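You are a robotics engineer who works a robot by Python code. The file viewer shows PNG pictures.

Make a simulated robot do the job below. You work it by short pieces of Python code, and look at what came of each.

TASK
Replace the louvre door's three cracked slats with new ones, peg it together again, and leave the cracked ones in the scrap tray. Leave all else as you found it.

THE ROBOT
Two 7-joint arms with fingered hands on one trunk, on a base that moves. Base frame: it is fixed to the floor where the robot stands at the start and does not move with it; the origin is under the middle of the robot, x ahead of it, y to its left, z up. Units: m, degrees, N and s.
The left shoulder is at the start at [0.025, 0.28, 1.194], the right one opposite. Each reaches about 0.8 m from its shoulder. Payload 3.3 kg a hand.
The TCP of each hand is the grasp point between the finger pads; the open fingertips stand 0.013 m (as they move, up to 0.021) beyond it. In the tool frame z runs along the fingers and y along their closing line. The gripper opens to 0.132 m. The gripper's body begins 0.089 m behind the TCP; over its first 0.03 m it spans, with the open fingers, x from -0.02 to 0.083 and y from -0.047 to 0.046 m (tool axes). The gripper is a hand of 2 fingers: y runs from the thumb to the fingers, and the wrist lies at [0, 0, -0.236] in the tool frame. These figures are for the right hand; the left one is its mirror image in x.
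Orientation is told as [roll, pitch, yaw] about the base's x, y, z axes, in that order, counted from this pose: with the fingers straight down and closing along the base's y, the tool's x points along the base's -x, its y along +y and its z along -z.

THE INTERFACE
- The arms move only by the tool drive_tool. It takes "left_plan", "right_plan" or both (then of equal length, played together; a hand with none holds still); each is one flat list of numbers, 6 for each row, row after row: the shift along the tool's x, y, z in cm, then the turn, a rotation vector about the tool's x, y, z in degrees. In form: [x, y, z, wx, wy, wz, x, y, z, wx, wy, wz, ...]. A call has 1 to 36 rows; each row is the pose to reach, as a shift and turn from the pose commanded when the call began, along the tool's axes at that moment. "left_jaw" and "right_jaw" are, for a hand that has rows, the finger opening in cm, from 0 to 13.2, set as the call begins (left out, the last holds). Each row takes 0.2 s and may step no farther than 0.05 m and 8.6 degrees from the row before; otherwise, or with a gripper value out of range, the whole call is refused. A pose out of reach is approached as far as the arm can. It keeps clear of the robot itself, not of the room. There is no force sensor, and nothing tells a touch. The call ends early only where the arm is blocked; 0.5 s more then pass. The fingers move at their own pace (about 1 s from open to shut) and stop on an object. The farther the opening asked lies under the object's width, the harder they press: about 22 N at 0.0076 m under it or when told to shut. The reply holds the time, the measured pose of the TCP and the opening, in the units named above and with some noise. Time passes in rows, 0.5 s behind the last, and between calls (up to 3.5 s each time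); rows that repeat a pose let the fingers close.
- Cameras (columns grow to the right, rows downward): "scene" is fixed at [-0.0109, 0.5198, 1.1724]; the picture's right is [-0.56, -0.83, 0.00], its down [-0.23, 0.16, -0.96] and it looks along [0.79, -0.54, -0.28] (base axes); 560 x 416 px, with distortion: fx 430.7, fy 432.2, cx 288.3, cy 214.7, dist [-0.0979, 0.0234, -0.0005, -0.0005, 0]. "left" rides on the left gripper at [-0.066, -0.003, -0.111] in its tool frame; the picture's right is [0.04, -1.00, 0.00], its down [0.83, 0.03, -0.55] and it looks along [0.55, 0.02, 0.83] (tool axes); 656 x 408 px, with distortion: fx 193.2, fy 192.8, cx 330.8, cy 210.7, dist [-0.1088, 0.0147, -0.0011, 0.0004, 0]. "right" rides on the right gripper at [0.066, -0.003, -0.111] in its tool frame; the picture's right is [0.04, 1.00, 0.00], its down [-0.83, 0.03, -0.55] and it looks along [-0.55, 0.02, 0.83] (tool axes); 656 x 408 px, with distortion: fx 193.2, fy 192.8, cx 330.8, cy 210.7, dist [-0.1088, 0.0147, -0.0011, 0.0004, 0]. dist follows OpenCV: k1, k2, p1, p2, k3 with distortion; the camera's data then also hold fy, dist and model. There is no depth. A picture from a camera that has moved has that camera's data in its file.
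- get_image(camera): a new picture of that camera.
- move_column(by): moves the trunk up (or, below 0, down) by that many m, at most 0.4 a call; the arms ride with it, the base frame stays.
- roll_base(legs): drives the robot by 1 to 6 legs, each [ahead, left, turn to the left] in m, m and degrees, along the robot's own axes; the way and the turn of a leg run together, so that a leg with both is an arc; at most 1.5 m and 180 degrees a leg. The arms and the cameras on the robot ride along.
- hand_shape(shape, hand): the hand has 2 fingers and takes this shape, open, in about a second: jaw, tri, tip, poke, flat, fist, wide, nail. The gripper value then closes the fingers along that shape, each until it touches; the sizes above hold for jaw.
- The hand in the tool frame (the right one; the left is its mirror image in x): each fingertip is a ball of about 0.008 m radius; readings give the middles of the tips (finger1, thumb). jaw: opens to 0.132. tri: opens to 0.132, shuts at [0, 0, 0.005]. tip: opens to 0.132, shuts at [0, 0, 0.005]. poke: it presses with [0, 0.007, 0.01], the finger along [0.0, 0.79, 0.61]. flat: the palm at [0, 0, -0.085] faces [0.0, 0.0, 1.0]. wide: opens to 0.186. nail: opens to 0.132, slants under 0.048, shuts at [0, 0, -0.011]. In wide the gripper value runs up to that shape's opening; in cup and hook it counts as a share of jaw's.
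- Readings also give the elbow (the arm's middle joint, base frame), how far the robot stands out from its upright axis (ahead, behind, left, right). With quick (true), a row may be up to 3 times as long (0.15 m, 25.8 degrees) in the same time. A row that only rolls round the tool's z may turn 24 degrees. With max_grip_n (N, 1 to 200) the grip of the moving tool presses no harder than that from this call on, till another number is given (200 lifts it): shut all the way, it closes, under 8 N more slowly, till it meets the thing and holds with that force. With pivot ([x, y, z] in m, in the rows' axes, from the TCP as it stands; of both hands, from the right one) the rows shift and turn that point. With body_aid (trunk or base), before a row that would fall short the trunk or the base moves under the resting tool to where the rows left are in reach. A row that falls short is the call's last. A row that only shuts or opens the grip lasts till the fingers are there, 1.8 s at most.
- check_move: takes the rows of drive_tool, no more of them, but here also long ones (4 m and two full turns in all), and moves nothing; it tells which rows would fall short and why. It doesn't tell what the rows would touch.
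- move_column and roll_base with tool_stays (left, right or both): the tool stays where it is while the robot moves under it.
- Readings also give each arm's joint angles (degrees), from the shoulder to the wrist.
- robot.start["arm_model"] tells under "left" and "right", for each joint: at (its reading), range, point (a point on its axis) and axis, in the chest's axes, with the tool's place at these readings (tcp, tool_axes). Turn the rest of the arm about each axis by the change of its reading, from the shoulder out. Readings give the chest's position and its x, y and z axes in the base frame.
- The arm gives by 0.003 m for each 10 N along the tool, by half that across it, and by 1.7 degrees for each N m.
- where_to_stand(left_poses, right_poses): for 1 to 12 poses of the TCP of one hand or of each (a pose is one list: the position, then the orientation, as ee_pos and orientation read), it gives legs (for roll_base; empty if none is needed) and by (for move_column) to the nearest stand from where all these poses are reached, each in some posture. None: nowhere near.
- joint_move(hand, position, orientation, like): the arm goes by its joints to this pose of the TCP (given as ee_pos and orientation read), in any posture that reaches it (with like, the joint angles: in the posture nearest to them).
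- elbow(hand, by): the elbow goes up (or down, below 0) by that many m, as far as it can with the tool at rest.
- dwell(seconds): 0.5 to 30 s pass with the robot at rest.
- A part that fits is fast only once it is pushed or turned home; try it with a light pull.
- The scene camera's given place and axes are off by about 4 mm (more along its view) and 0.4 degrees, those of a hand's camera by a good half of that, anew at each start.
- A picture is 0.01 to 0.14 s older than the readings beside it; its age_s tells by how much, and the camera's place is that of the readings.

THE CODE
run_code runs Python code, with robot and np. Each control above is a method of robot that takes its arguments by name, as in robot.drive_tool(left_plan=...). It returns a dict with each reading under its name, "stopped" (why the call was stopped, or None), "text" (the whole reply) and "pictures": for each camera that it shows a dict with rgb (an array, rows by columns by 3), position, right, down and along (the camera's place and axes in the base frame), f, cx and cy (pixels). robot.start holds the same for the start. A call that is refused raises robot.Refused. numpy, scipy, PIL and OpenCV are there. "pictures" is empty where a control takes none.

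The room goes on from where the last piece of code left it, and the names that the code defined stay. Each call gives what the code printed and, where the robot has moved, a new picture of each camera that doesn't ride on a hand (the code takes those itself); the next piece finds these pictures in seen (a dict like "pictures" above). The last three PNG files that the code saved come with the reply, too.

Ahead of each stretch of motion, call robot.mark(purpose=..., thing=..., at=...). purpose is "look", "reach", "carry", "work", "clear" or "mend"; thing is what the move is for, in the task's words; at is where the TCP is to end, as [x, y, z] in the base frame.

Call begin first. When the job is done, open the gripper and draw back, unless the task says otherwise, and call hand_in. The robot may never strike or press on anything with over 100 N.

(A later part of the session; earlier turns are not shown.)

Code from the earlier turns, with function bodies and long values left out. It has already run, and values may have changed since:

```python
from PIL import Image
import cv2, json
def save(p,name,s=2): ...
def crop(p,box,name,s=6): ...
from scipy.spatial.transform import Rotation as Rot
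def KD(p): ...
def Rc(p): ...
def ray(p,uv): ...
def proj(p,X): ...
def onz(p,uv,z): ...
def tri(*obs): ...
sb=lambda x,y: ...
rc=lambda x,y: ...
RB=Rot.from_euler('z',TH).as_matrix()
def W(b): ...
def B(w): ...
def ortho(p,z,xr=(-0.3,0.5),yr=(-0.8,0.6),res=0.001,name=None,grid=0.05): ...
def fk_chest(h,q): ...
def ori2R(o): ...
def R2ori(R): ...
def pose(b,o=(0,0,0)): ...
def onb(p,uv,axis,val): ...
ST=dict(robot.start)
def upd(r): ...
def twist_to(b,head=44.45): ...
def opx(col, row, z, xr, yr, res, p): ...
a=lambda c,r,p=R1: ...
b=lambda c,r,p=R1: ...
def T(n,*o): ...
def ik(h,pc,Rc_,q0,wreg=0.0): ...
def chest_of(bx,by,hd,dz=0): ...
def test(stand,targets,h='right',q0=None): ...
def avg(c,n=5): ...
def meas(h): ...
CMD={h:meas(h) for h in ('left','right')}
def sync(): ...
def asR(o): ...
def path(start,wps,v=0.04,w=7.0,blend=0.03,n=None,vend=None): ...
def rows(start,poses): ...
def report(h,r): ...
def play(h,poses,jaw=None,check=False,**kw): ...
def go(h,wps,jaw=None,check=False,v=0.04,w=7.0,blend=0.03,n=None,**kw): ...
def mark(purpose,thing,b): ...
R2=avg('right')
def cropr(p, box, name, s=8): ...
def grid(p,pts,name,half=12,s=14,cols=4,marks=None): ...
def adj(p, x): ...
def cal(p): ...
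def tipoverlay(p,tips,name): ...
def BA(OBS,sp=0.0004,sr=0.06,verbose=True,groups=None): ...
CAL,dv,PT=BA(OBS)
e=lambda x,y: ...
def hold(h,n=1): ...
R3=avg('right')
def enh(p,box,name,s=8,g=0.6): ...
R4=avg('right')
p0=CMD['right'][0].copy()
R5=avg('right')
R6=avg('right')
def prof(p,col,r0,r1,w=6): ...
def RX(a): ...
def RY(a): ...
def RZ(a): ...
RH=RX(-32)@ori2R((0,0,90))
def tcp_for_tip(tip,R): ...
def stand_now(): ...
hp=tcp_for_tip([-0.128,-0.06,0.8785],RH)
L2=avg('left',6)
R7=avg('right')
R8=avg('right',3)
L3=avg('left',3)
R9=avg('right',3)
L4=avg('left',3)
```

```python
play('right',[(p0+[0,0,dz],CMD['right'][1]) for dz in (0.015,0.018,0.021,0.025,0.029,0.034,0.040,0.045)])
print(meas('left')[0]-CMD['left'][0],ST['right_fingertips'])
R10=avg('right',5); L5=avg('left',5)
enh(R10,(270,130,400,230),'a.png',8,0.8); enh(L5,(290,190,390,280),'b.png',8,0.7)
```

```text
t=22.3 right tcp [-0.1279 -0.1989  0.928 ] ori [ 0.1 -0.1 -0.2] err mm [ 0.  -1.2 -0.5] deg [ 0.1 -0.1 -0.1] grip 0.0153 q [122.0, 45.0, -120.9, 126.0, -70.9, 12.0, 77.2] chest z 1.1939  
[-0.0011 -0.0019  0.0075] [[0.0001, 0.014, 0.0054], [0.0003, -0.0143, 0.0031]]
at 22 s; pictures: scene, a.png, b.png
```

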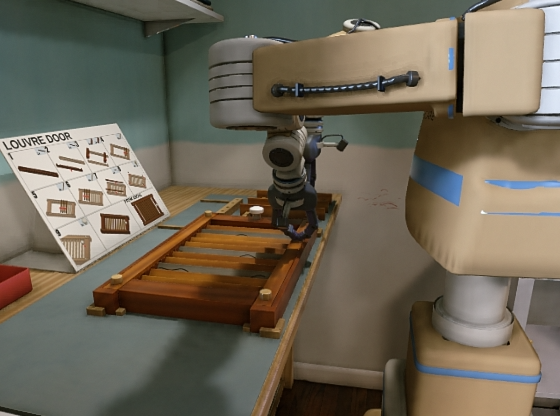

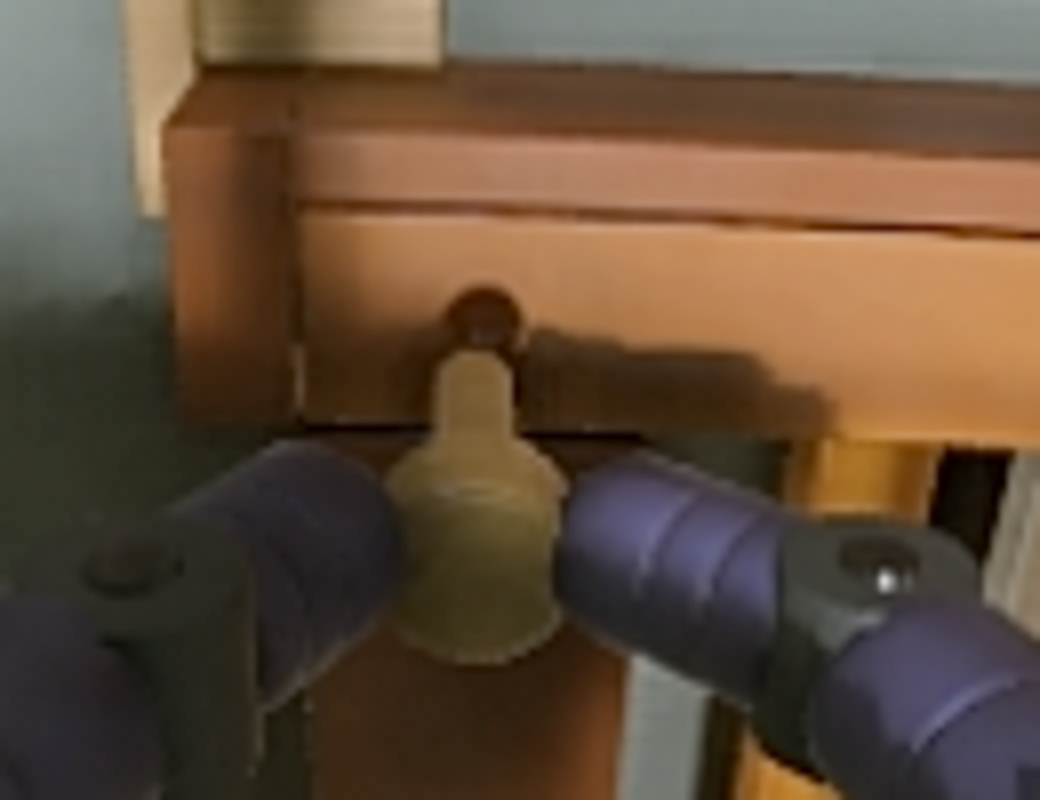

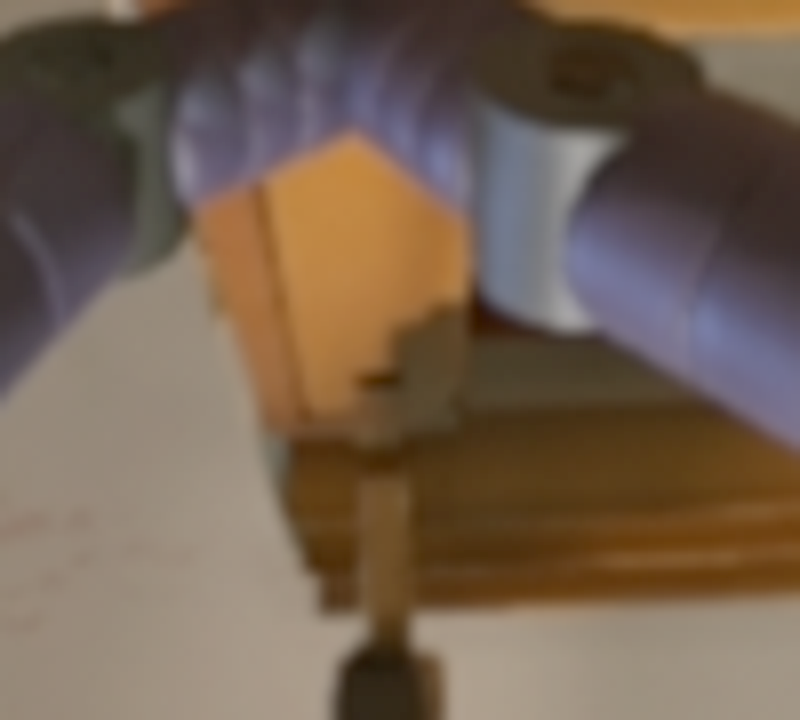

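```python
def mount(p):
    P_,R_=p['tcp']; return R_.T@(B(p['position'])-P_), R_.T@RB.T@Rc(p).T
for p in (R2,R3,R4,R5,R6,R7,R8,R9,R10): m=mount(p); print(m[0]*1000,np.degrees(Rot.from_matrix(m[1]).as_rotvec()).round(2), B(p['position'])*1000)
for p in (L2,L3,L4,L5): m=mount(p); print(m[0]*1000,np.degrees(Rot.from_matrix(m[1]).as_rotvec()).round(2),B(p['position'])*1000)
sB=(-0.35,0.04,8,0)
RHr=RX(32)@ori2R((0,0,90))
test(sB,[('FR',[0.121,-0.2,0.884],(0,0,0)),('h1',[0.126,-0.309,0.867],(0,0,0)),('h2',[0.126,-0.353,0.867],(0,0,0)),('nstrip',[-0.128,0,0.885],(0,0,90)),('nstrip-',[-0.128,0,0.885],(0,0,-90)),('fstrip',[0.122,0,0.885],(0,0,90)),
 ('rest1',[0.19,-0.33,0.85],(0,0,90)),('rest2',[0.24,-0.31,0.85],(0,0,90)),('holdF',[0.122,0.07,0.884],RHr),('holdN',[-0.128,0.07,0.884],RHr),('new3',[-0.03,-0.535,0.86],(0,0,0)),('s3',[0,0.09,0.86],(35,0,0)),('s10',[0,-0.12,0.86],(35,0,0))],q0=[110,20,-115,90,-65,10,40])
test(sB,[('FL',[0.122,0.2,0.884],(0,0,0)),('FL180',[0.122,0.2,0.884],(0,0,180)),('NL',[-0.127,0.2,0.884],(0,0,0)),('NL180',[-0.127,0.2,0.884],(0,0,180)),('NLup',[-0.127,0.2,0.94],(0,0,180)),('holdF',[0.122,0.0,0.884],RZ(30)@RH),('holdF',[0.122,0.0,0.884],RH)],'left',q0=[100,-10,-110,90,-60,20,0])
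```

```text
[  67.363    -3.7955 -111.8177] [-26.58 -25.48  84.9 ] [-195.4711 -204.4012 1037.5   ]
[  66.9312   -3.01   -111.6   ] [-26.72 -25.66  84.91] [-193.5899 -201.4838  996.1   ]
[  67.6331   -3.4428 -112.7   ] [-26.73 -25.63  84.97] [-195.2977 -200.3688  996.    ]
[  67.139    -3.1704 -112.1057] [-26.56 -25.72  84.87] [-194.3643 -201.8448 1003.1   ]
[  66.1457   -3.6368 -110.8   ] [-26.74 -25.55  84.9 ] [-195.1386 -202.2058  995.6   ]
[  66.1422   -3.7262 -110.8067] [-26.71 -25.56  84.88] [-195.206  -202.5601  995.6   ]
[  66.0205   -3.6564 -110.8219] [-26.66 -25.51  84.89] [-195.3474 -202.5614  995.5   ]
[  66.7881   -2.9549 -111.6053] [-26.64 -25.58  84.93] [-195.0686 -202.1344 1004.2   ]
[  66.7254   -3.3766 -114.0227] [-26.57 -25.7   84.95] [-194.7844 -202.2731 1041.9   ]
[ -66.5497   -1.1953 -111.9799] [-26.61  25.62 -84.84] [-127.9564   55.2014  958.6   ]
[ -65.7041   -0.5426 -110.7454] [-26.58  25.66 -85.  ] [-127.4662   55.7011  942.3   ]
[ -65.7041   -0.5426 -110.7454] [-26.61  25.63 -85.  ] [-127.3248   55.7025  942.3   ]
[ -65.8165   -0.4705 -110.6988] [-26.61  25.67 -85.  ] [-127.4662   55.7011  942.2   ]
stand (-0.35, 0.04, 8, 0)
  FR       err 0.0 [ 110.   33. -123.   91.  -66.   15.   65.] [-0.02 -0.34  1.26]
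  h1       err 0.0 [ 107.   47. -123.   85.  -69.   12.   45.] [-0.04 -0.4   1.24]
  h2       err 0.0 [ 107.   52. -123.   81.  -70.   13.   37.] [-0.06 -0.42  1.23]
  nstrip   err 0.0 [ 113.   -6. -109.  129.  -60.    4.   50.] [-0.02 -0.14  1.29]
  nstrip-  err 133.4 [ 86.   7. -93.  93. -84.   8. 172.] [ 0.01 -0.2   1.16]
  fstrip   err 0.0 [ 106.   -3. -123.   66.  -64.   26.  -11.] [-0.01 -0.16  1.25]
  rest1    err 0.0 [  98.   35. -124.   52.  -69.   23.  -62.] [-0.01 -0.34  1.21]
  rest2    err 6.4 [  92.   17. -147.   24.  -58.   50.  -60.] [ 0.01 -0.26  1.17]
  holdF    err 0.0 [ 89.  18. -97.  78. -52.  11. -20.] [ 0.01 -0.26  1.17]
  holdN    err 0.0 [  91.   14. -104.  137.  -53.  -29.   30.] [ 0.01 -0.24  1.18]
  new3     err 0.0 [ 46.  94. -55.  90. -80.   3.   6.] [-0.23 -0.52  1.2 ]
  s3       err 0.0 [ 78.  23. -92. 108. -51. -13.  84.] [-0.   -0.29  1.13]
  s10      err 0.0 [ 75.  65. -90. 122. -50.   2.  61.] [-0.1  -0.46  1.15]
stand (-0.35, 0.04, 8, 0)
  FL       err 0.0 [ 106.  -11. -135.   53.  -56.   39. -117.] [-0.07  0.28  1.24]
  FL180    err 0.0 [ 102.  -11. -127.   46.  -67.   34.   53.] [-0.07  0.28  1.23]
  NL       err 0.0 [ 113.    7. -115.  133.  -60.    2.  -66.] [-0.09  0.37  1.29]
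  NL180    err 0.0 [ 113.    7. -114.  133.  -60.    2.  114.] [-0.09  0.37  1.29]
  NLup     err 0.0 [ 123.   11. -109.  136.  -59.   13.  116.] [-0.11  0.38  1.34]
  holdF    err 0.0 [ 87.  -5. -96.  66. -51.  -3.   2.] [-0.07  0.31  1.17]
  holdF    err 0.0 [  92.  -16. -114.   37.  -45.   37.  -27.] [-0.08  0.25  1.18]
at 22 s; pictures: none, as the robot has not moved
```

```python
MR=Rot.from_matrix(np.array([mount(p)[1] for p in (R2,R3,R4,R5,R6,R7,R8,R9,R10)])).mean().as_matrix()
ML=Rot.from_matrix(np.array([mount(p)[1] for p in (L2,L3,L4,L5)])).mean().as_matrix()
MOUNT={'right':(np.array([0.0664,-0.0033,-0.1113]),MR),'left':(np.array([-0.0664,-0.0033,-0.1113]),ML)}
CALS={'right':CAL,'left':np.zeros(6)}
def camat(p,h,pose):
    q=dict(p); P_,R_=pose; q['position']=W(P_+R_@MOUNT[h][0]); M=(RB@R_@MOUNT[h][1]).T
    q['right'],q['down'],q['along']=M; q['tcp']=(P_.copy(),R_.copy()); return adj(q,CALS[h])
def shot(h,n=5,pose=None):
    for i in range(2): robot.get_image(camera=h)
    p=avg(h,n); q=camat(p,h,pose or CMD[h]); q['raw']=p; return q
def campose(p,h):  # tool pose from the picture's own camera data
    R_=RB.T@Rc(p).T@MOUNT[h][1].T; return B(p['position'])-R_@MOUNT[h][0],R_
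def resync(h,a=0.5,pic=None):
    p,R=meas(h) if pic is None else campose(pic,h); c=CMD[h]
    CMD[h]=(c[0]+a*(p-c[0]),Rot.from_rotvec(a*Rot.from_matrix(R@c[1].T).as_rotvec()).as_matrix()@c[1])
CMD['right']=(CMD['right'][0]+[0,-0.0006,0.0006],RZ(-0.17)@CMD['right'][1])
R10=shot('right',6); L5=avg('left',6)
def circ(c,r,ax,n=36):
    ax=np.array(ax,float)/np.linalg.norm(ax); e1=np.cross(ax,[0.3,1,0.1]); e1/=np.linalg.norm(e1); e2=np.cross(ax,e1)
    t=np.linspace(0,2*np.pi,n); return np.array(c)+r*(np.outer(np.cos(t),e1)+np.outer(np.sin(t),e2))
def over(p,curves,box,name,s=10,g=0.7,dots=True):
    im=np.array(Image.fromarray(p['rgb']).crop(box).resize(((box[2]-box[0])*s,(box[3]-box[1])*s),Image.BICUBIC)); im=(255*(im/255.)**g).astype(np.uint8).copy()
    for cv_ in curves:
        uv=proj(p,np.array([W(x) for x in cv_])); uv=((uv-box[:2]+.5)*s)
        for u in uv:
            if abs(u).max()<1e4: cv2.circle(im,(int(round(u[0])),int(round(u[1]))),1,(0,255,255),-1)
    if name: Image.fromarray(im).save(name)
    return im
def pegcurves(top,ax,Ls=0.029):
    ax=np.array(ax,float); ax/=np.linalg.norm(ax)
    return [circ(top+ax*0.0005,0.0088,ax),circ(top+ax*0.012,0.009,ax),circ(top+ax*(0.012+Ls),0.0037,ax,20)]
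P_,R_=CMD['right']
top=P_+R_@np.array([0.0,0.0003,0.0022])
over(R10,pegcurves(top,R_[:,2])+[circ([-0.1279,-0.1983,0.8705],0.0045,[0,0,1],20)],(300,155,360,220),'a.png',s=16)
print(campose(R10['raw'],'right')[0],P_)
for n,uv in [('hole',(380/8+290-.5,380/8+190-.5)),('tip',(385/8+290-.5,468/8+190-.5)),('head bottom',(390/8+290-.5,650/8+190-.5))]: print(n,onb(L5,uv,1,-0.1983))
```

```text
[-0.1282 -0.1992  0.9307] [-0.1279 -0.1983  0.9291]
hole [-0.1262 -0.1983  0.8688]
tip [-0.126  -0.1983  0.884 ]
head bottom [-0.1263 -0.1983  0.9136]
at 22 s; pictures: a.png
```

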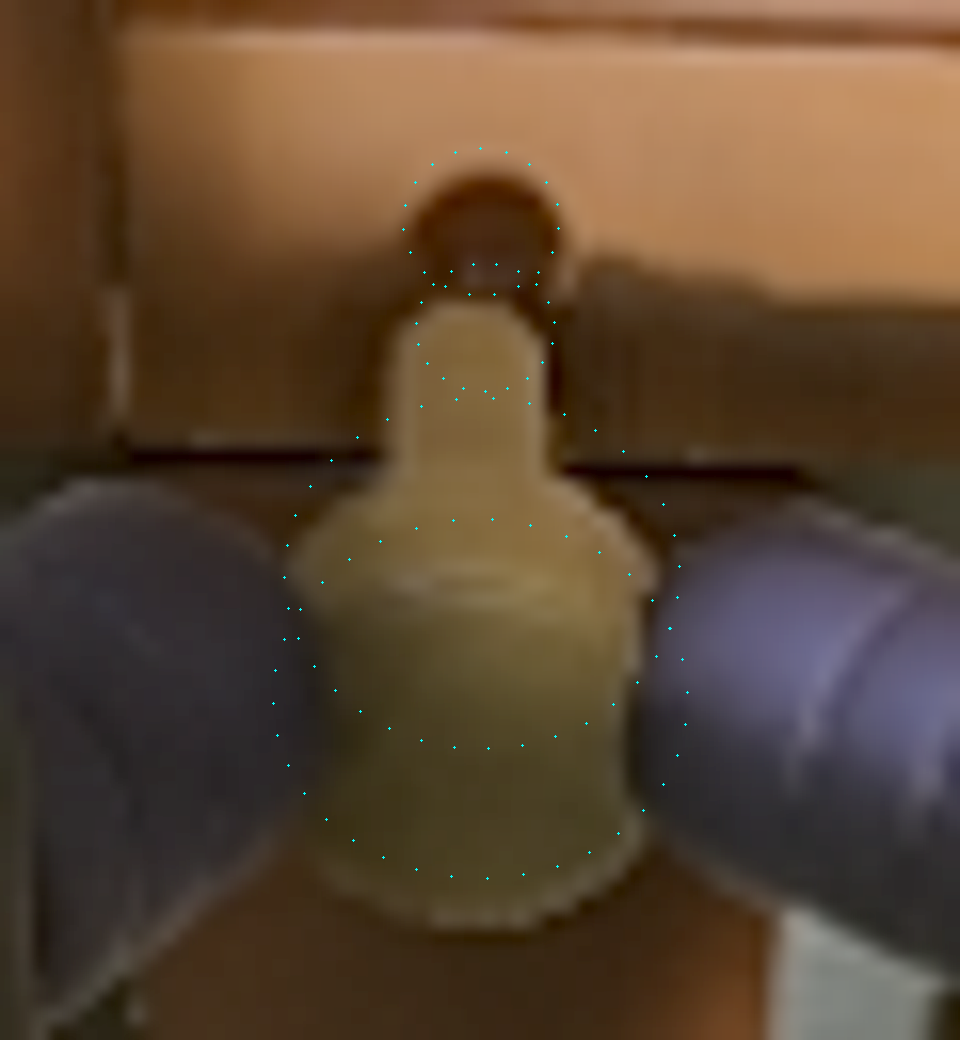

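```python
def px(box,s): return lambda x,y:np.array([box[0]+x/s-.5,box[1]+y/s-.5])
def tool_pt(p,uv,zt):  # point of the ray at tool z = zt, in tool axes
    P_,R_=p['tcp']; o,d=ray(p,uv); o=R_.T@(B(o)-P_); d=R_.T@RB.T@d; return o+d*(zt-o[2])/d[2]
e=px((300,155),16)
Hc=onb(R10,e(486,245),2,0.8705); tp=tool_pt(R10,e(472,298),0.0438); print(Hc,R10['tcp'][1].T@(Hc-R10['tcp'][0]),tp,tool_pt(R10,e(478,930),0.0027),tool_pt(R10,e(478,570),0.0027))
def go2(wl,wr,jl=None,jr=None,check=False,v=0.04,w=7.0,**kw):
    n=max(len(path(CMD['left'],wl,v,w)),len(path(CMD['right'],wr,v,w)))
    return play2(path(CMD['left'],wl,v,w,n=n),path(CMD['right'],wr,v,w,n=n),jl,jr,check,**kw)
def play2(pl,pr,jl=None,jr=None,check=False,**kw):
    a={'left_plan':rows(CMD['left'],pl),'right_plan':rows(CMD['right'],pr)}
    if check: r=robot.check_move(**a); print('check:',r['text']); return r
    a.update(kw)
    if jl is not None: a['left_jaw']=jl
    if jr is not None: a['right_jaw']=jr
    r=upd(robot.drive_tool(**a)); CMD['left']=pl[-1]; CMD['right']=pr[-1]; report('left',r); report('right',r); return r
def pre(stand,p,R):  # pose now that becomes (p,R) once the base is at stand
    s=stand_now(); Q=RZ(s[2]-stand[2]); return np.array([s[0],s[1],0])+Q@(np.array(p)-[stand[0],stand[1],0]),Q@asR(R)
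def base_to(stand):
    s0=stand_now(); leg=twist_to(stand[:2],44.45+stand[2]); r=upd(robot.roll_base(legs=[leg])); s1=stand_now(); Q=RZ(s1[2]-s0[2])
    for h in CMD:
        CMD[h]=(np.array([s1[0],s1[1],0])+Q@(CMD[h][0]-[s0[0],s0[1],0]),Q@CMD[h][1]); report(h,r)
    print('stand',np.round(s1,4),r['stopped']); return r
CMD['left']=(CMD['left'][0]+[-0.001,-0.002,0.001],RZ(-0.25)@CMD['left'][1])
RHF=RZ(20)@RH
wl=[(CMD['left'][0]+[0,0.005,0.03],None),pre(sB,[0.05,0.03,0.95],RHF)]
wr=[(CMD['right'][0]+[0,0,0.025],None),pre(sB,[0.06,-0.31,0.965],(0,0,0))]
print(wl[1][0],wr[1][0]); go2(wl,wr,check=True)
```

```text
[-0.1265 -0.198   0.8705] [-0.0014  0.0003  0.0586] [ 0.0014 -0.0004  0.0438] [-0.0116  0.0006  0.0027] [ 0.0064 -0.      0.0027]
[-0.0557  0.0345  0.95  ] [-0.0946 -0.3035  0.965 ]
check: every row is in reach
left fingertips at the last pose, as now bent (base frame): [[0.66, 0.142, 0.946], [0.664, 0.15, 0.947]]
right fingertips at the last pose, as now bent (base frame): [[0.861, -0.11, 0.96], [0.878, -0.133, 0.962]]
at 22 s; pictures: scene
```

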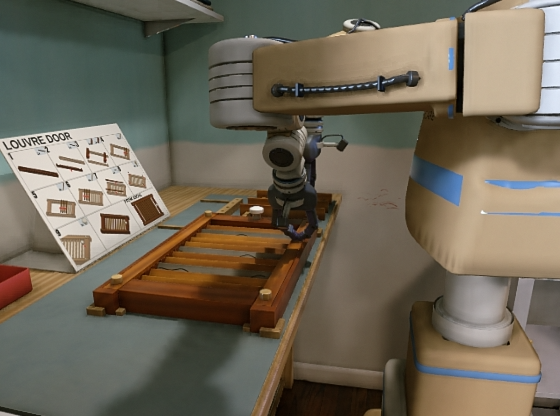

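```python
mark('carry','peg (near right) to the peg holder',[0.126,-0.353,0.87])
go2(wl,wr)
base_to(sB)
```

```text
t=24.5 left tcp [-0.0556  0.035   0.9497] ori [ -0.   31.8 101.7] err mm [ 0.2  0.6 -0.3] deg [ 0.2  0.  -0. ] grip 0.0 q [96.2, 7.7, -92.0, 94.1, -56.8, -0.7, 9.5] chest z 1.1922  
t=24.5 right tcp [-0.0936 -0.3042  0.9657] ori [ 0.1  0.2 -7.8] err mm [ 1.  -0.7  0.7] deg [0.1 0.2 0.5] grip 0.0153 q [130.7, 55.4, -127.5, 108.8, -79.5, 18.6, 55.6] chest z 1.1922  
t=26.5 left tcp [0.0506 0.0313 0.9496] ori [ -0.1  31.9 110.2] err mm [ 1.7 -2.6 -0.4] deg [ 0.1 -0.   0.1] grip 0.0 q [96.3, 7.6, -92.0, 94.0, -56.8, -0.7, 9.5] chest z 1.1928  
t=26.5 right tcp [ 0.0617 -0.3109  0.9658] ori [0.  0.2 0.6] err mm [ 2.  -4.9  0.8] deg [-0.   0.2  0.5] grip 0.0153 q [130.7, 55.4, -127.5, 108.8, -79.5, 18.6, 55.6] chest z 1.1928  
stand [-0.3512  0.0429  8.15    0.0003] None
at 26 s; pictures: scene
```

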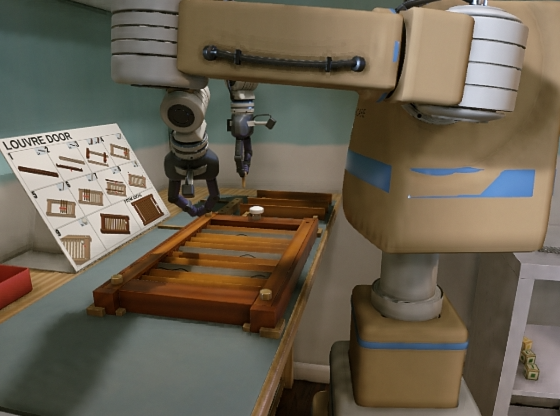

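```python
pr=avg('right',2); pl_=avg('left',2)
for h,p in (('right',pr),('left',pl_)): resync(h,1.0); resync(h,0.5,p)
mark('carry','peg (near right) to the peg holder',[0.124,-0.398,0.87])
go('right',[([0.1235,-0.3975,0.94],(0,0,0)),([0.1235,-0.3975,0.916],(0,0,0))])
R11=shot('right'); print(campose(R11['raw'],'right')[0]); save(R11,'b.png',2)
hs=[np.array([0.1257,y,0.854]) for y in (-0.3085,-0.353,-0.3977,-0.4423)]
P_,R_=CMD['right']
over(R11,[circ(x,0.0045,[0,0,1],20) for x in hs]+[circ(P_+R_@[-0.0021,-0.0004,0.0438],0.0035,[0,0,1],20)],(270,140,390,220),'a.png',s=12)
```

```text
t=27.9 right tcp [ 0.1238 -0.397   0.9146] ori [-0.1 -0.2 -0. ] err mm [ 0.3  0.5 -1.4] deg [-0.1 -0.2 -0.1] grip 0.0153 q [119.8, 53.9, -133.5, 79.1, -73.0, 19.3, 30.0] chest z 1.1928  
[ 0.1248 -0.3987  0.9155]
at 28 s; pictures: scene, b.png, a.png
```

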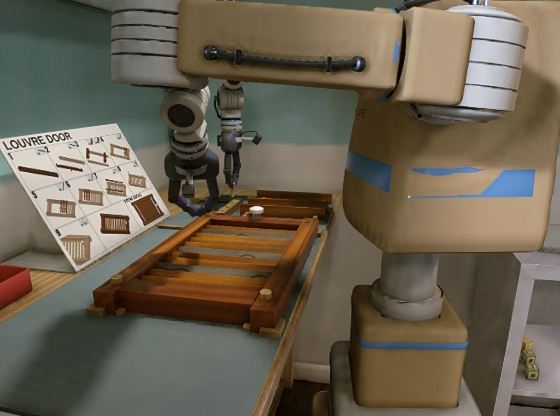

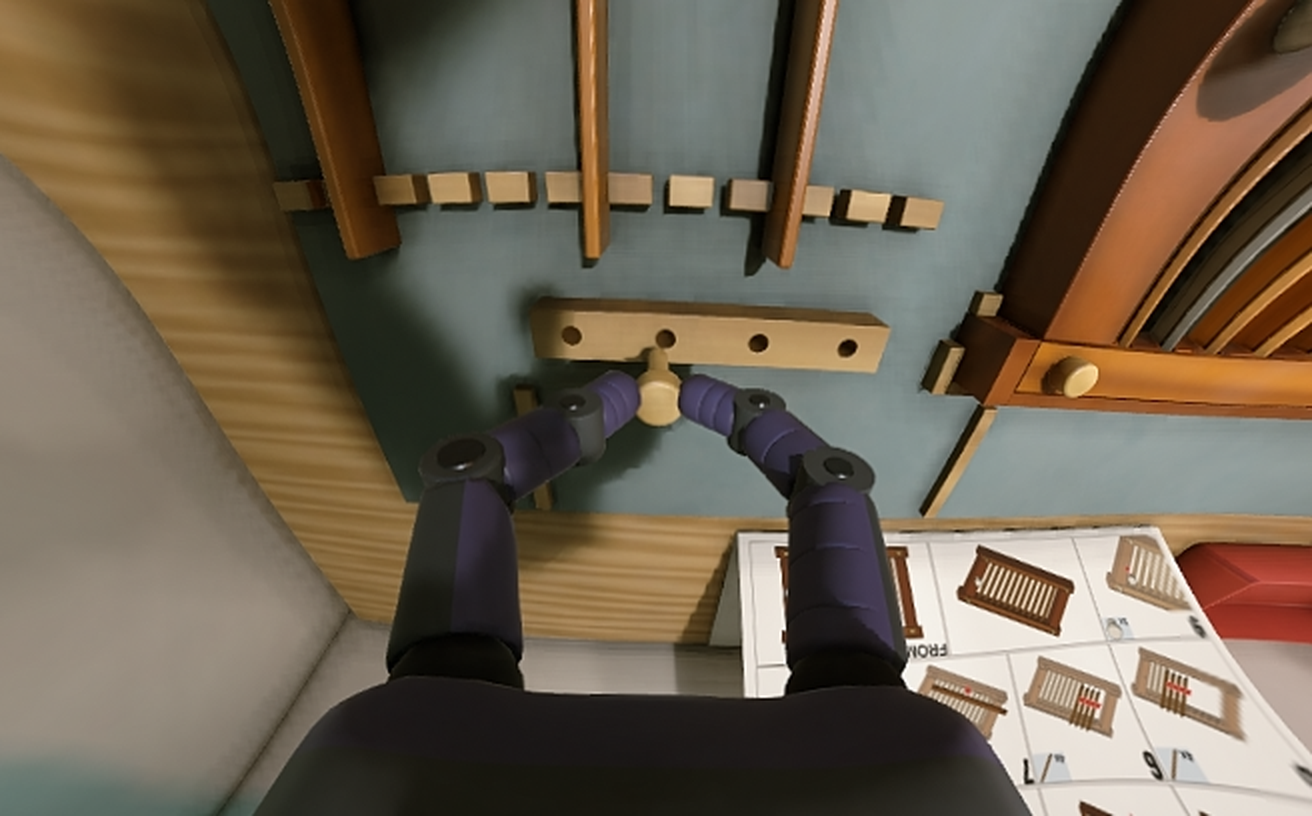

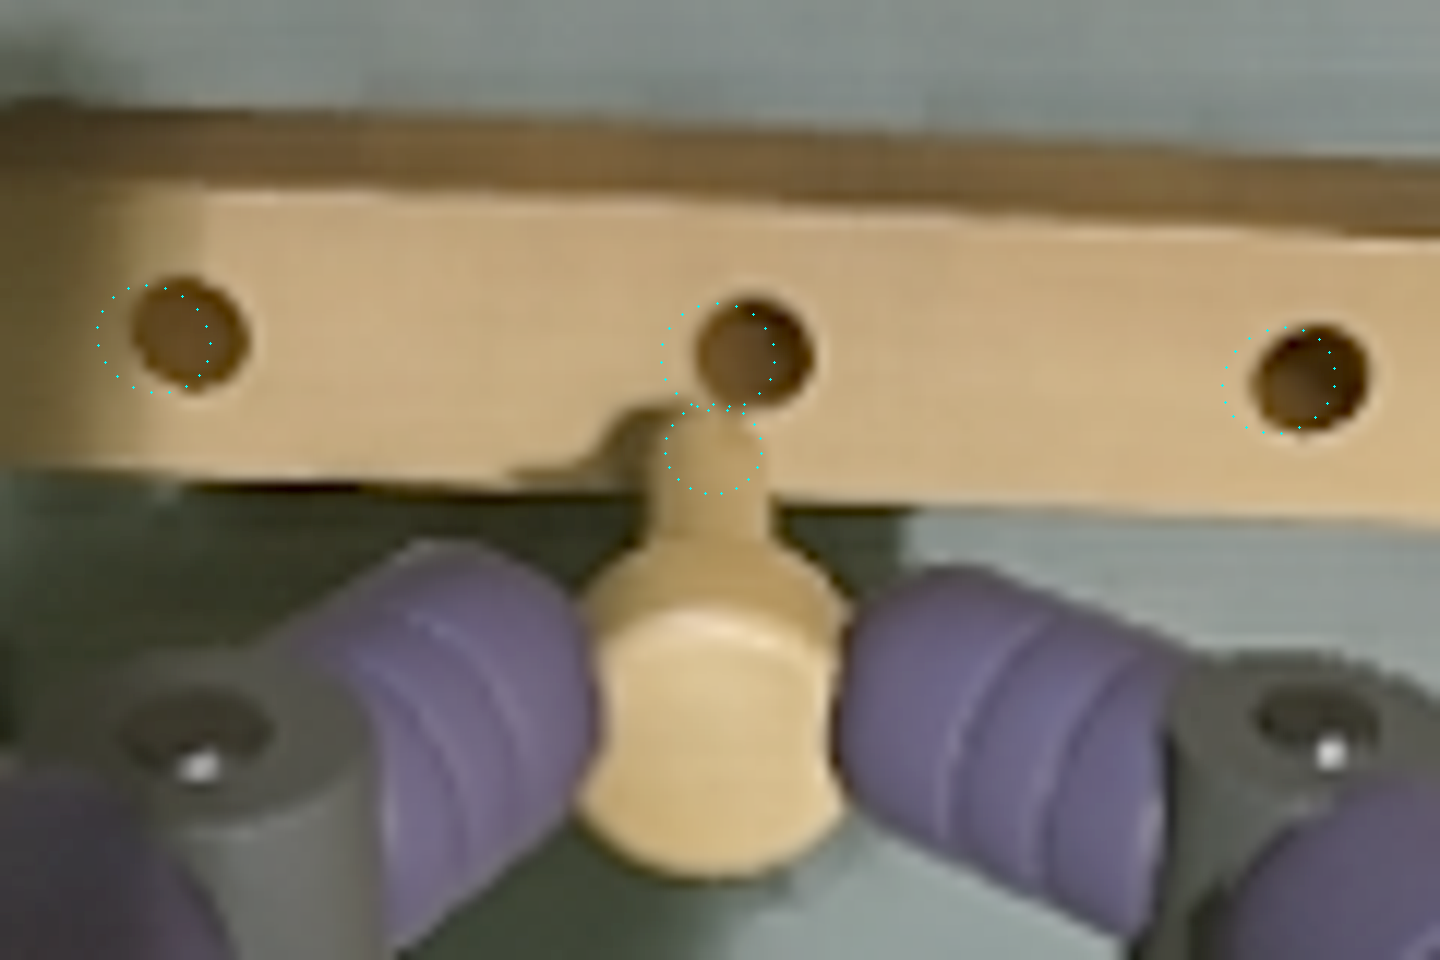

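```python
e=px((270,140),12)
HOLE={}
for k,uv in (('h4',(191,335)),('h3',(755,353)),('h2',(1311,378))): HOLE[k]=onb(R11,e(*uv),2,0.854)
HOLE['h1']=onb(R11,(847/2-.5,348/2-.5),2,0.854); print(HOLE)
tipt=np.array([-0.0019,-0.0005,0.0438]); R_=CMD['right'][1]
tg_=HOLE['h3']-R_@tipt; print(tg_)
play('right',[(tg_+[0,0,dz],R_) for dz in (0.010,0.004,0.001,-0.002,-0.005,-0.009,-0.014,-0.020,-0.025,-0.027)])
R12=shot('right',3); enh(R12,(270,140,390,230),'a.png',8,0.8)
```

```text
{'h4': array([ 0.1252, -0.4393,  0.854 ]), 'h3': array([ 0.1252, -0.3948,  0.854 ]), 'h2': array([ 0.1253, -0.3504,  0.854 ]), 'h1': array([ 0.1255, -0.306 ,  0.854 ])}
[ 0.1233 -0.3943  0.8978]
t=30.1 right tcp [ 0.1234 -0.3945  0.8741] ori [-0.1 -0.3 -0.1] err mm [ 0.  -0.2  3.3] deg [-0.1 -0.3 -0.1] grip 0.0162 q [110.8, 54.6, -129.1, 77.8, -69.2, 15.2, 30.4] chest z 1.1951
at 30 s; pictures: scene, a.png
```

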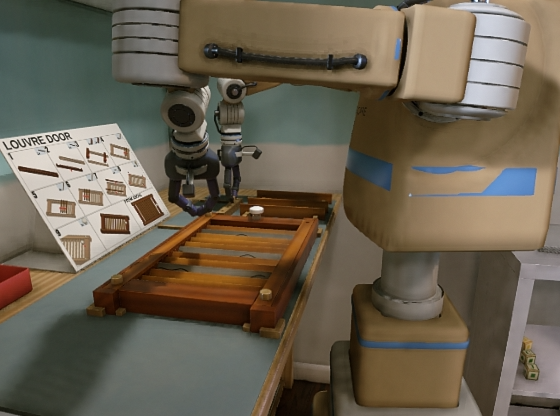

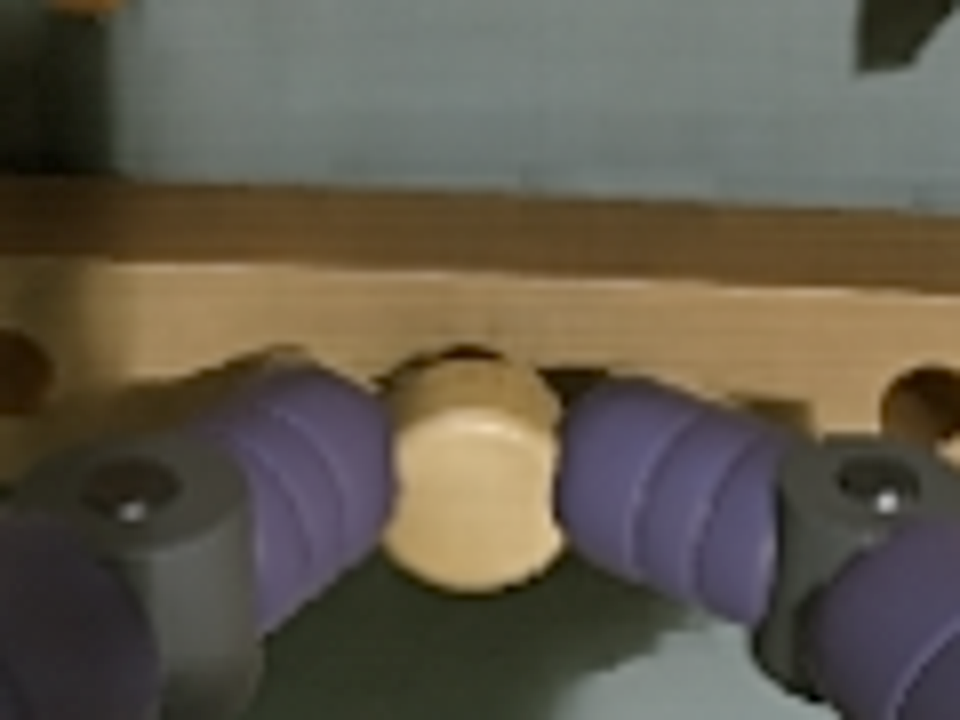

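```python
hpF=tcp_for_tip([0.122,-0.025,0.8785],RHF)
wr=[(CMD['right'][0]+[0,0,0.04],None),([0.120,-0.24,0.935],None),([0.1205,-0.1965,0.92],(0,0,0))]
wl=[(hpF+[-0.01,0.01,0.035],RHF),(hpF+[0,0,0.006],RHF)]
n=10
pr_=[CMD['right']]+path(CMD['right'],wr,n=n-1); pl_=[CMD['left']]+path(CMD['left'],wl,n=n-1)
play2(pl_,pr_,check=True)
mark('clear','peg (near right)',CMD['right'][0]+[0,0,0.04])
play('right',[(CMD['right'][0]+[0,0,0.002],CMD['right'][1])]*2,jaw=3.4)
mark('reach','peg (far right)',[0.1205,-0.1965,0.884])
go2(wl,wr)
R13=shot('right'); L6=shot('left'); print(campose(R13['raw'],'right')[0],campose(L6['raw'],'left')[0])
over(R13,pegcurves(np.array([0.121,-0.1987,0.8823]),[0,0,-1])[:2],(280,135,400,215),'a.png',s=12)
save(R13,'b.png',2); save(L6,'c.png',2)
```

```text
check: every row is in reach
left fingertips at the last pose, as now bent (base frame): [[0.828, 0.225, 0.885], [0.832, 0.235, 0.885]]
right fingertips at the last pose, as now bent (base frame): [[0.94, 0.114, 0.915], [0.959, 0.095, 0.916]]
t=31.0 right tcp [ 0.1253 -0.3956  0.8716] ori [-0.1 -0.2 -0. ] err mm [ 2.  -1.4 -1.2] deg [-0.1 -0.2 -0.1] grip 0.0339 q [110.6, 54.8, -129.1, 78.0, -69.0, 15.0, 30.4] chest z 1.1961  
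t=33.9 left tcp [ 0.1225 -0.0207  0.8891] ori [ -0.1  31.7 110. ] err mm [1.4 1.8 0.4] deg [0.3 0.  0.1] grip 0.0 q [90.2, -11.1, -100.6, 55.8, -48.9, 9.4, -6.5] chest z 1.1939  
t=33.9 right tcp [ 0.1213 -0.1982  0.9189] ori [-0.1 -0.2 -0. ] err mm [ 0.8 -1.7 -1.1] deg [-0.1 -0.2 -0.1] grip 0.0338 q [112.1, 34.0, -117.5, 92.0, -73.7, 16.0, 64.3] chest z 1.1939  
[ 0.122  -0.1968  0.9196] [ 0.1196 -0.0226  0.8895]
at 34 s; pictures: scene, a.png, b.png, c.png
```

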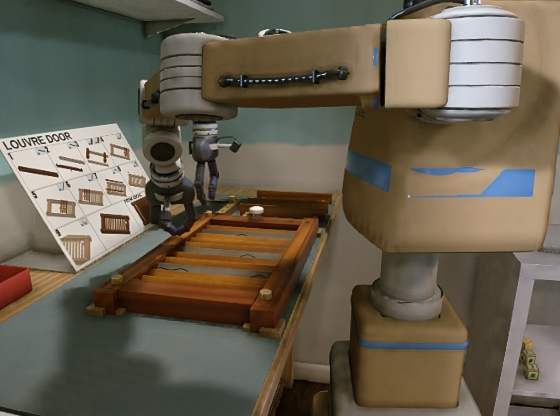

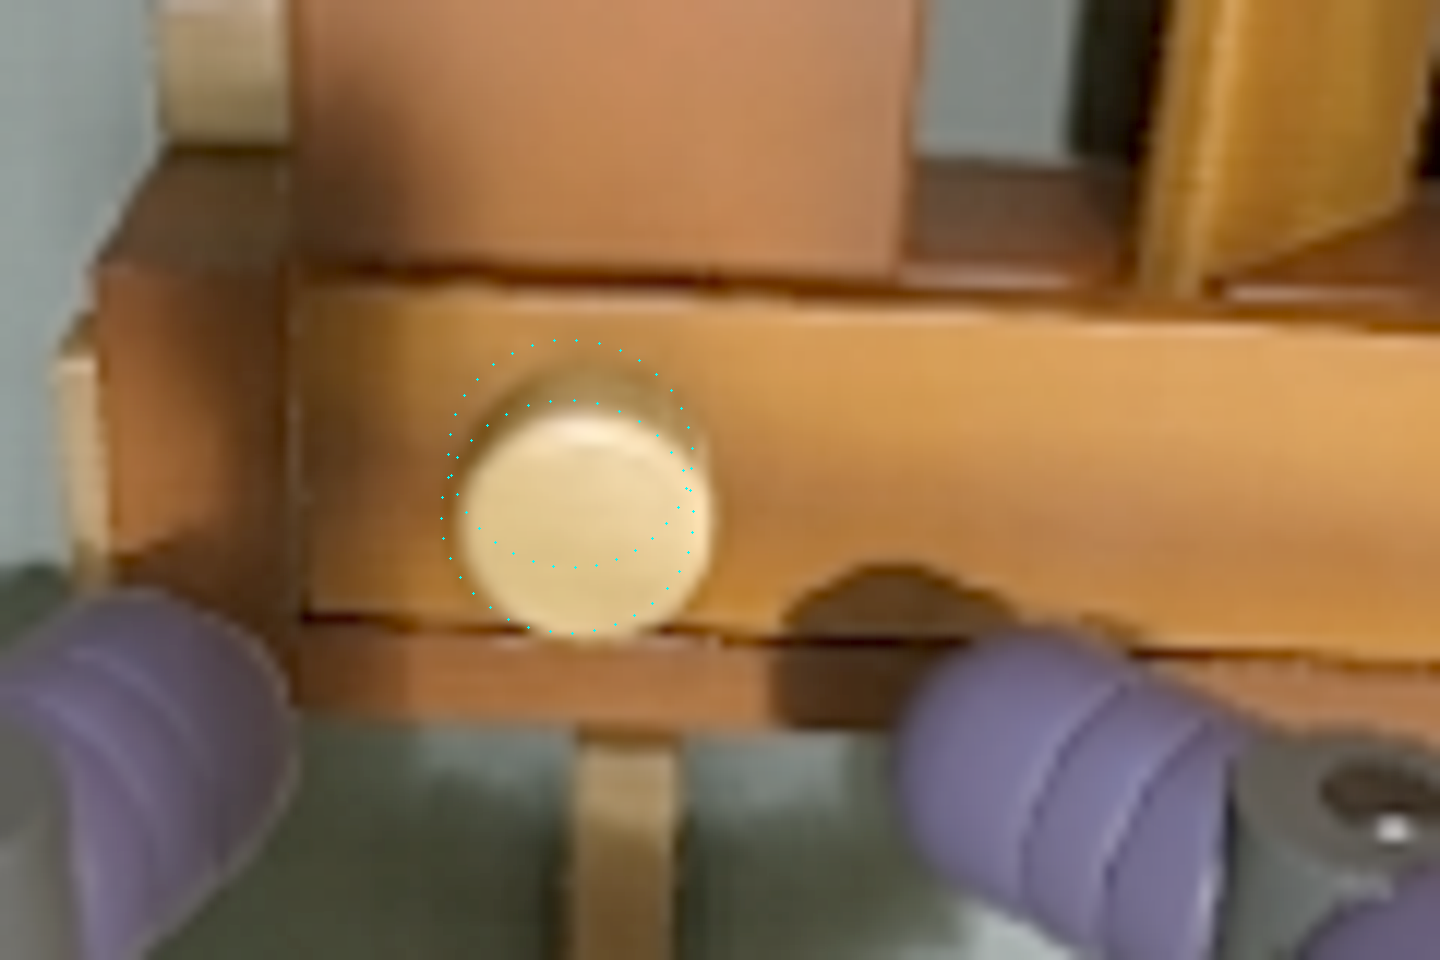

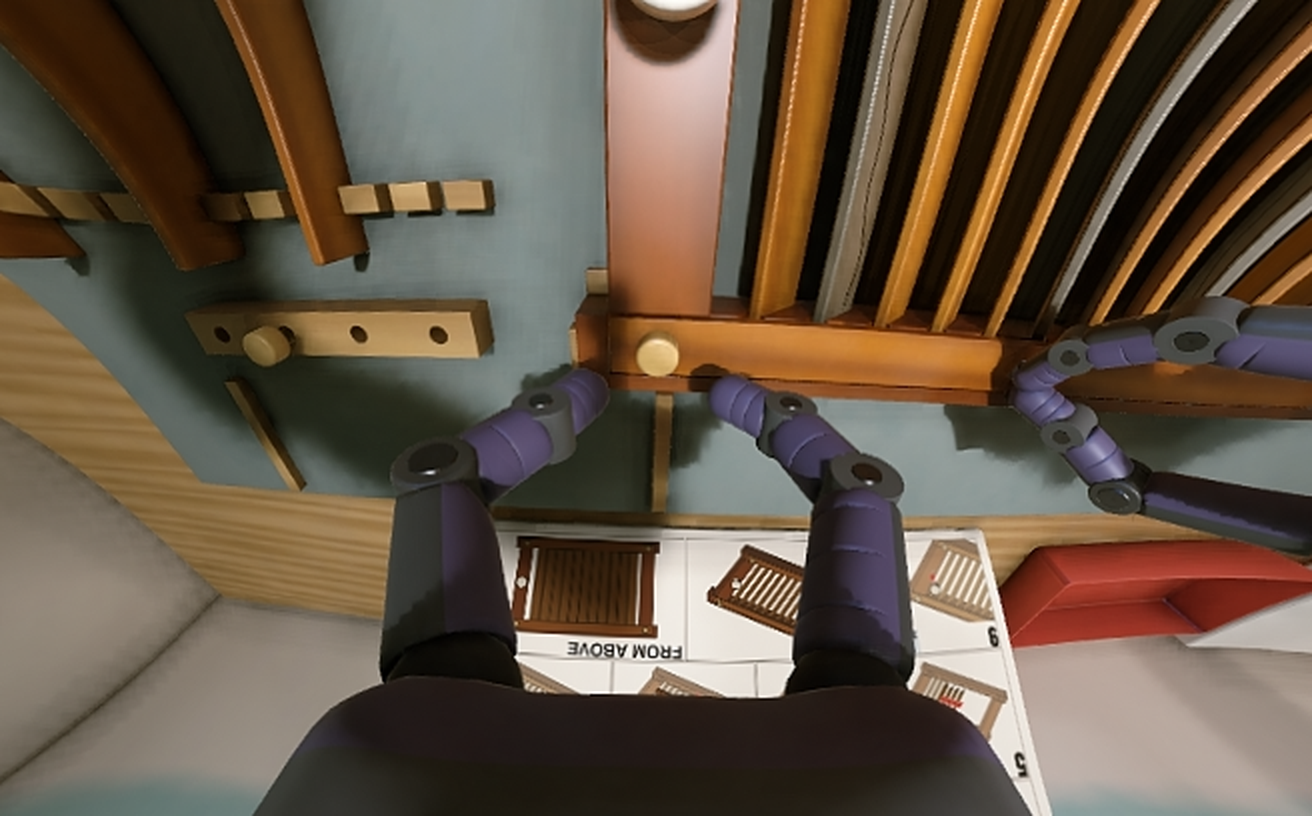

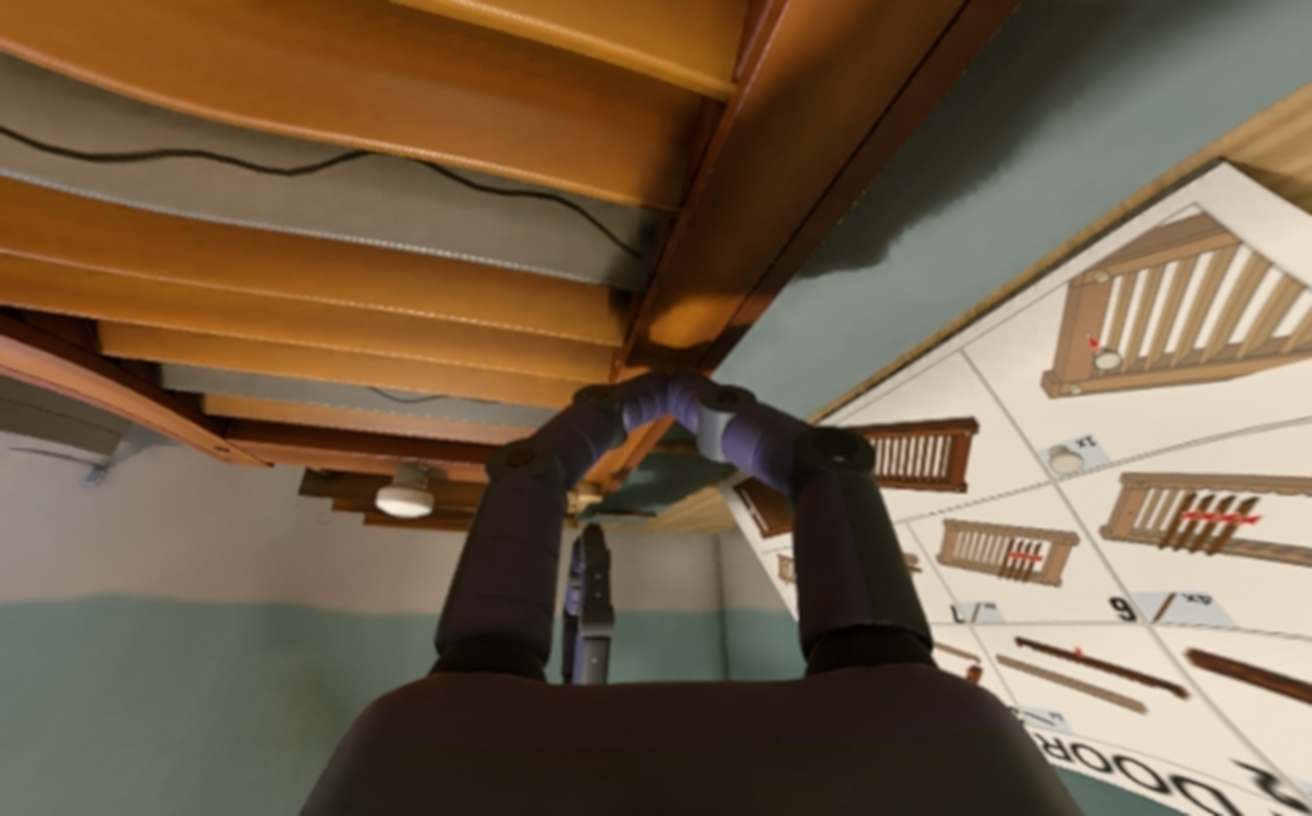

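```python
CMD['right']=(CMD['right'][0]+[0,0,-0.0006],RY(-0.15)@CMD['right'][1])
R13=camat(R13['raw'],'right',CMD['right'])
e=px((280,135),12); pg=onb(R13,e(585,527),2,0.8823); print(pg)
g=np.array([pg[0],pg[1]+0.0003,0.8837]); R_=ori2R((0,0,0))
pr_=path(CMD['right'],[(g+[0,0,0.012],R_),(g,R_)],v=0.012,n=6)
pl_=[(hpF+[0,0,dz],RHF) for dz in (0.004,0.002,0,-0.002,-0.004,-0.006)]
mark('reach','peg (far right)',g)
play2(pl_,pr_)
R14=shot('right',3)
mark('work','peg (far right)',g+[0,0,0.05])
play('right',hold('right',1),jaw=0)
R15=shot('right',3); print(ST['right_fingertips'])
Image.fromarray(np.hstack([over(p,[],(285,160,375,230),None,s=8) for p in (R14,R15)])).save('a.png')
```

```text
[ 0.1211 -0.1974  0.8823]
t=35.4 left tcp [ 0.1209 -0.0228  0.8832] ori [ -0.3  32.2 110. ] err mm [-0.2 -0.3  6.5] deg [-0.1 -0.3  0.1] grip 0.0 q [89.2, -11.2, -101.0, 55.4, -47.9, 9.0, -7.2] chest z 1.1939  
t=35.4 right tcp [ 0.1213 -0.198   0.8848] ori [ 0.  -0.2 -0.1] err mm [ 0.1 -0.8  1.1] deg [-0.  -0.2 -0. ] grip 0.0339 q [107.1, 33.8, -118.4, 90.3, -70.3, 12.5, 63.5] chest z 1.1939  
t=36.9 right tcp [ 0.1217 -0.1984  0.8833] ori [-0.1 -0.2 -0. ] err mm [ 0.6 -1.2 -0.4] deg [-0.1 -0.2 -0.1] grip 0.0162 q [107.1, 33.8, -118.4, 90.1, -70.3, 12.5, 63.5] chest z 1.1937  
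[[0.0003, 0.0141, 0.0039], [-0.0003, -0.0141, 0.0037]]
at 37 s; pictures: scene, a.png
```

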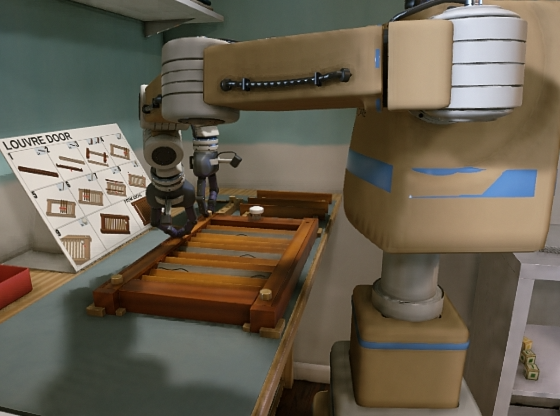

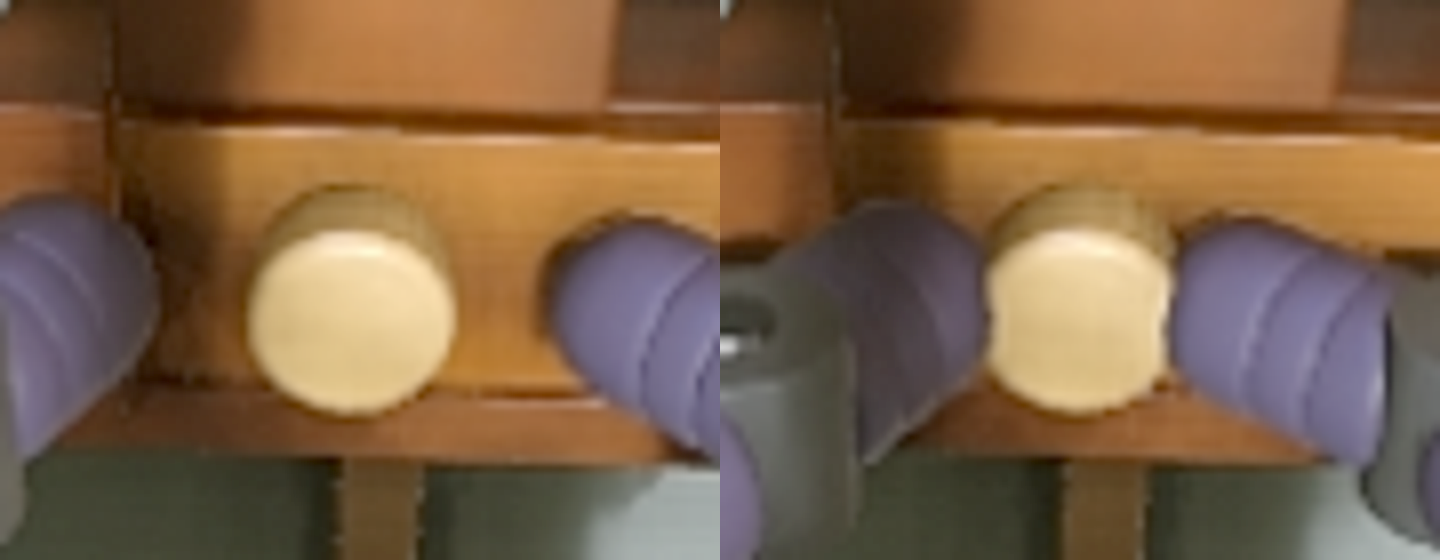

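```python
p0=CMD['right'][0].copy()
play('right',[(p0+[0,0,dz],CMD['right'][1]) for dz in (0.002,0.005,0.008,0.011,0.014,0.018,0.022,0.026,0.031,0.037,0.044,0.048)])
print(meas('left')[0]-CMD['left'][0])
R16=shot('right'); P_,R_=CMD['right']
over(R16,[circ(P_+R_@[-0.001,0,0.0438],0.0035,[0,0,1],20),circ([pg[0],pg[1],0.8705],0.0045,[0,0,1],20)],(270,140,390,220),'a.png',s=12)
```

```text
t=39.8 right tcp [ 0.1208 -0.1984  0.9325] ori [0. 0. 0.] err mm [-0.3 -1.3  0.8] deg [0. 0. 0.] grip 0.0143 q [115.1, 33.3, -120.1, 91.8, -72.7, 18.8, 64.3] chest z 1.1936  
[ 0.0003 -0.0002  0.006 ]
at 40 s; pictures: scene, a.png
```

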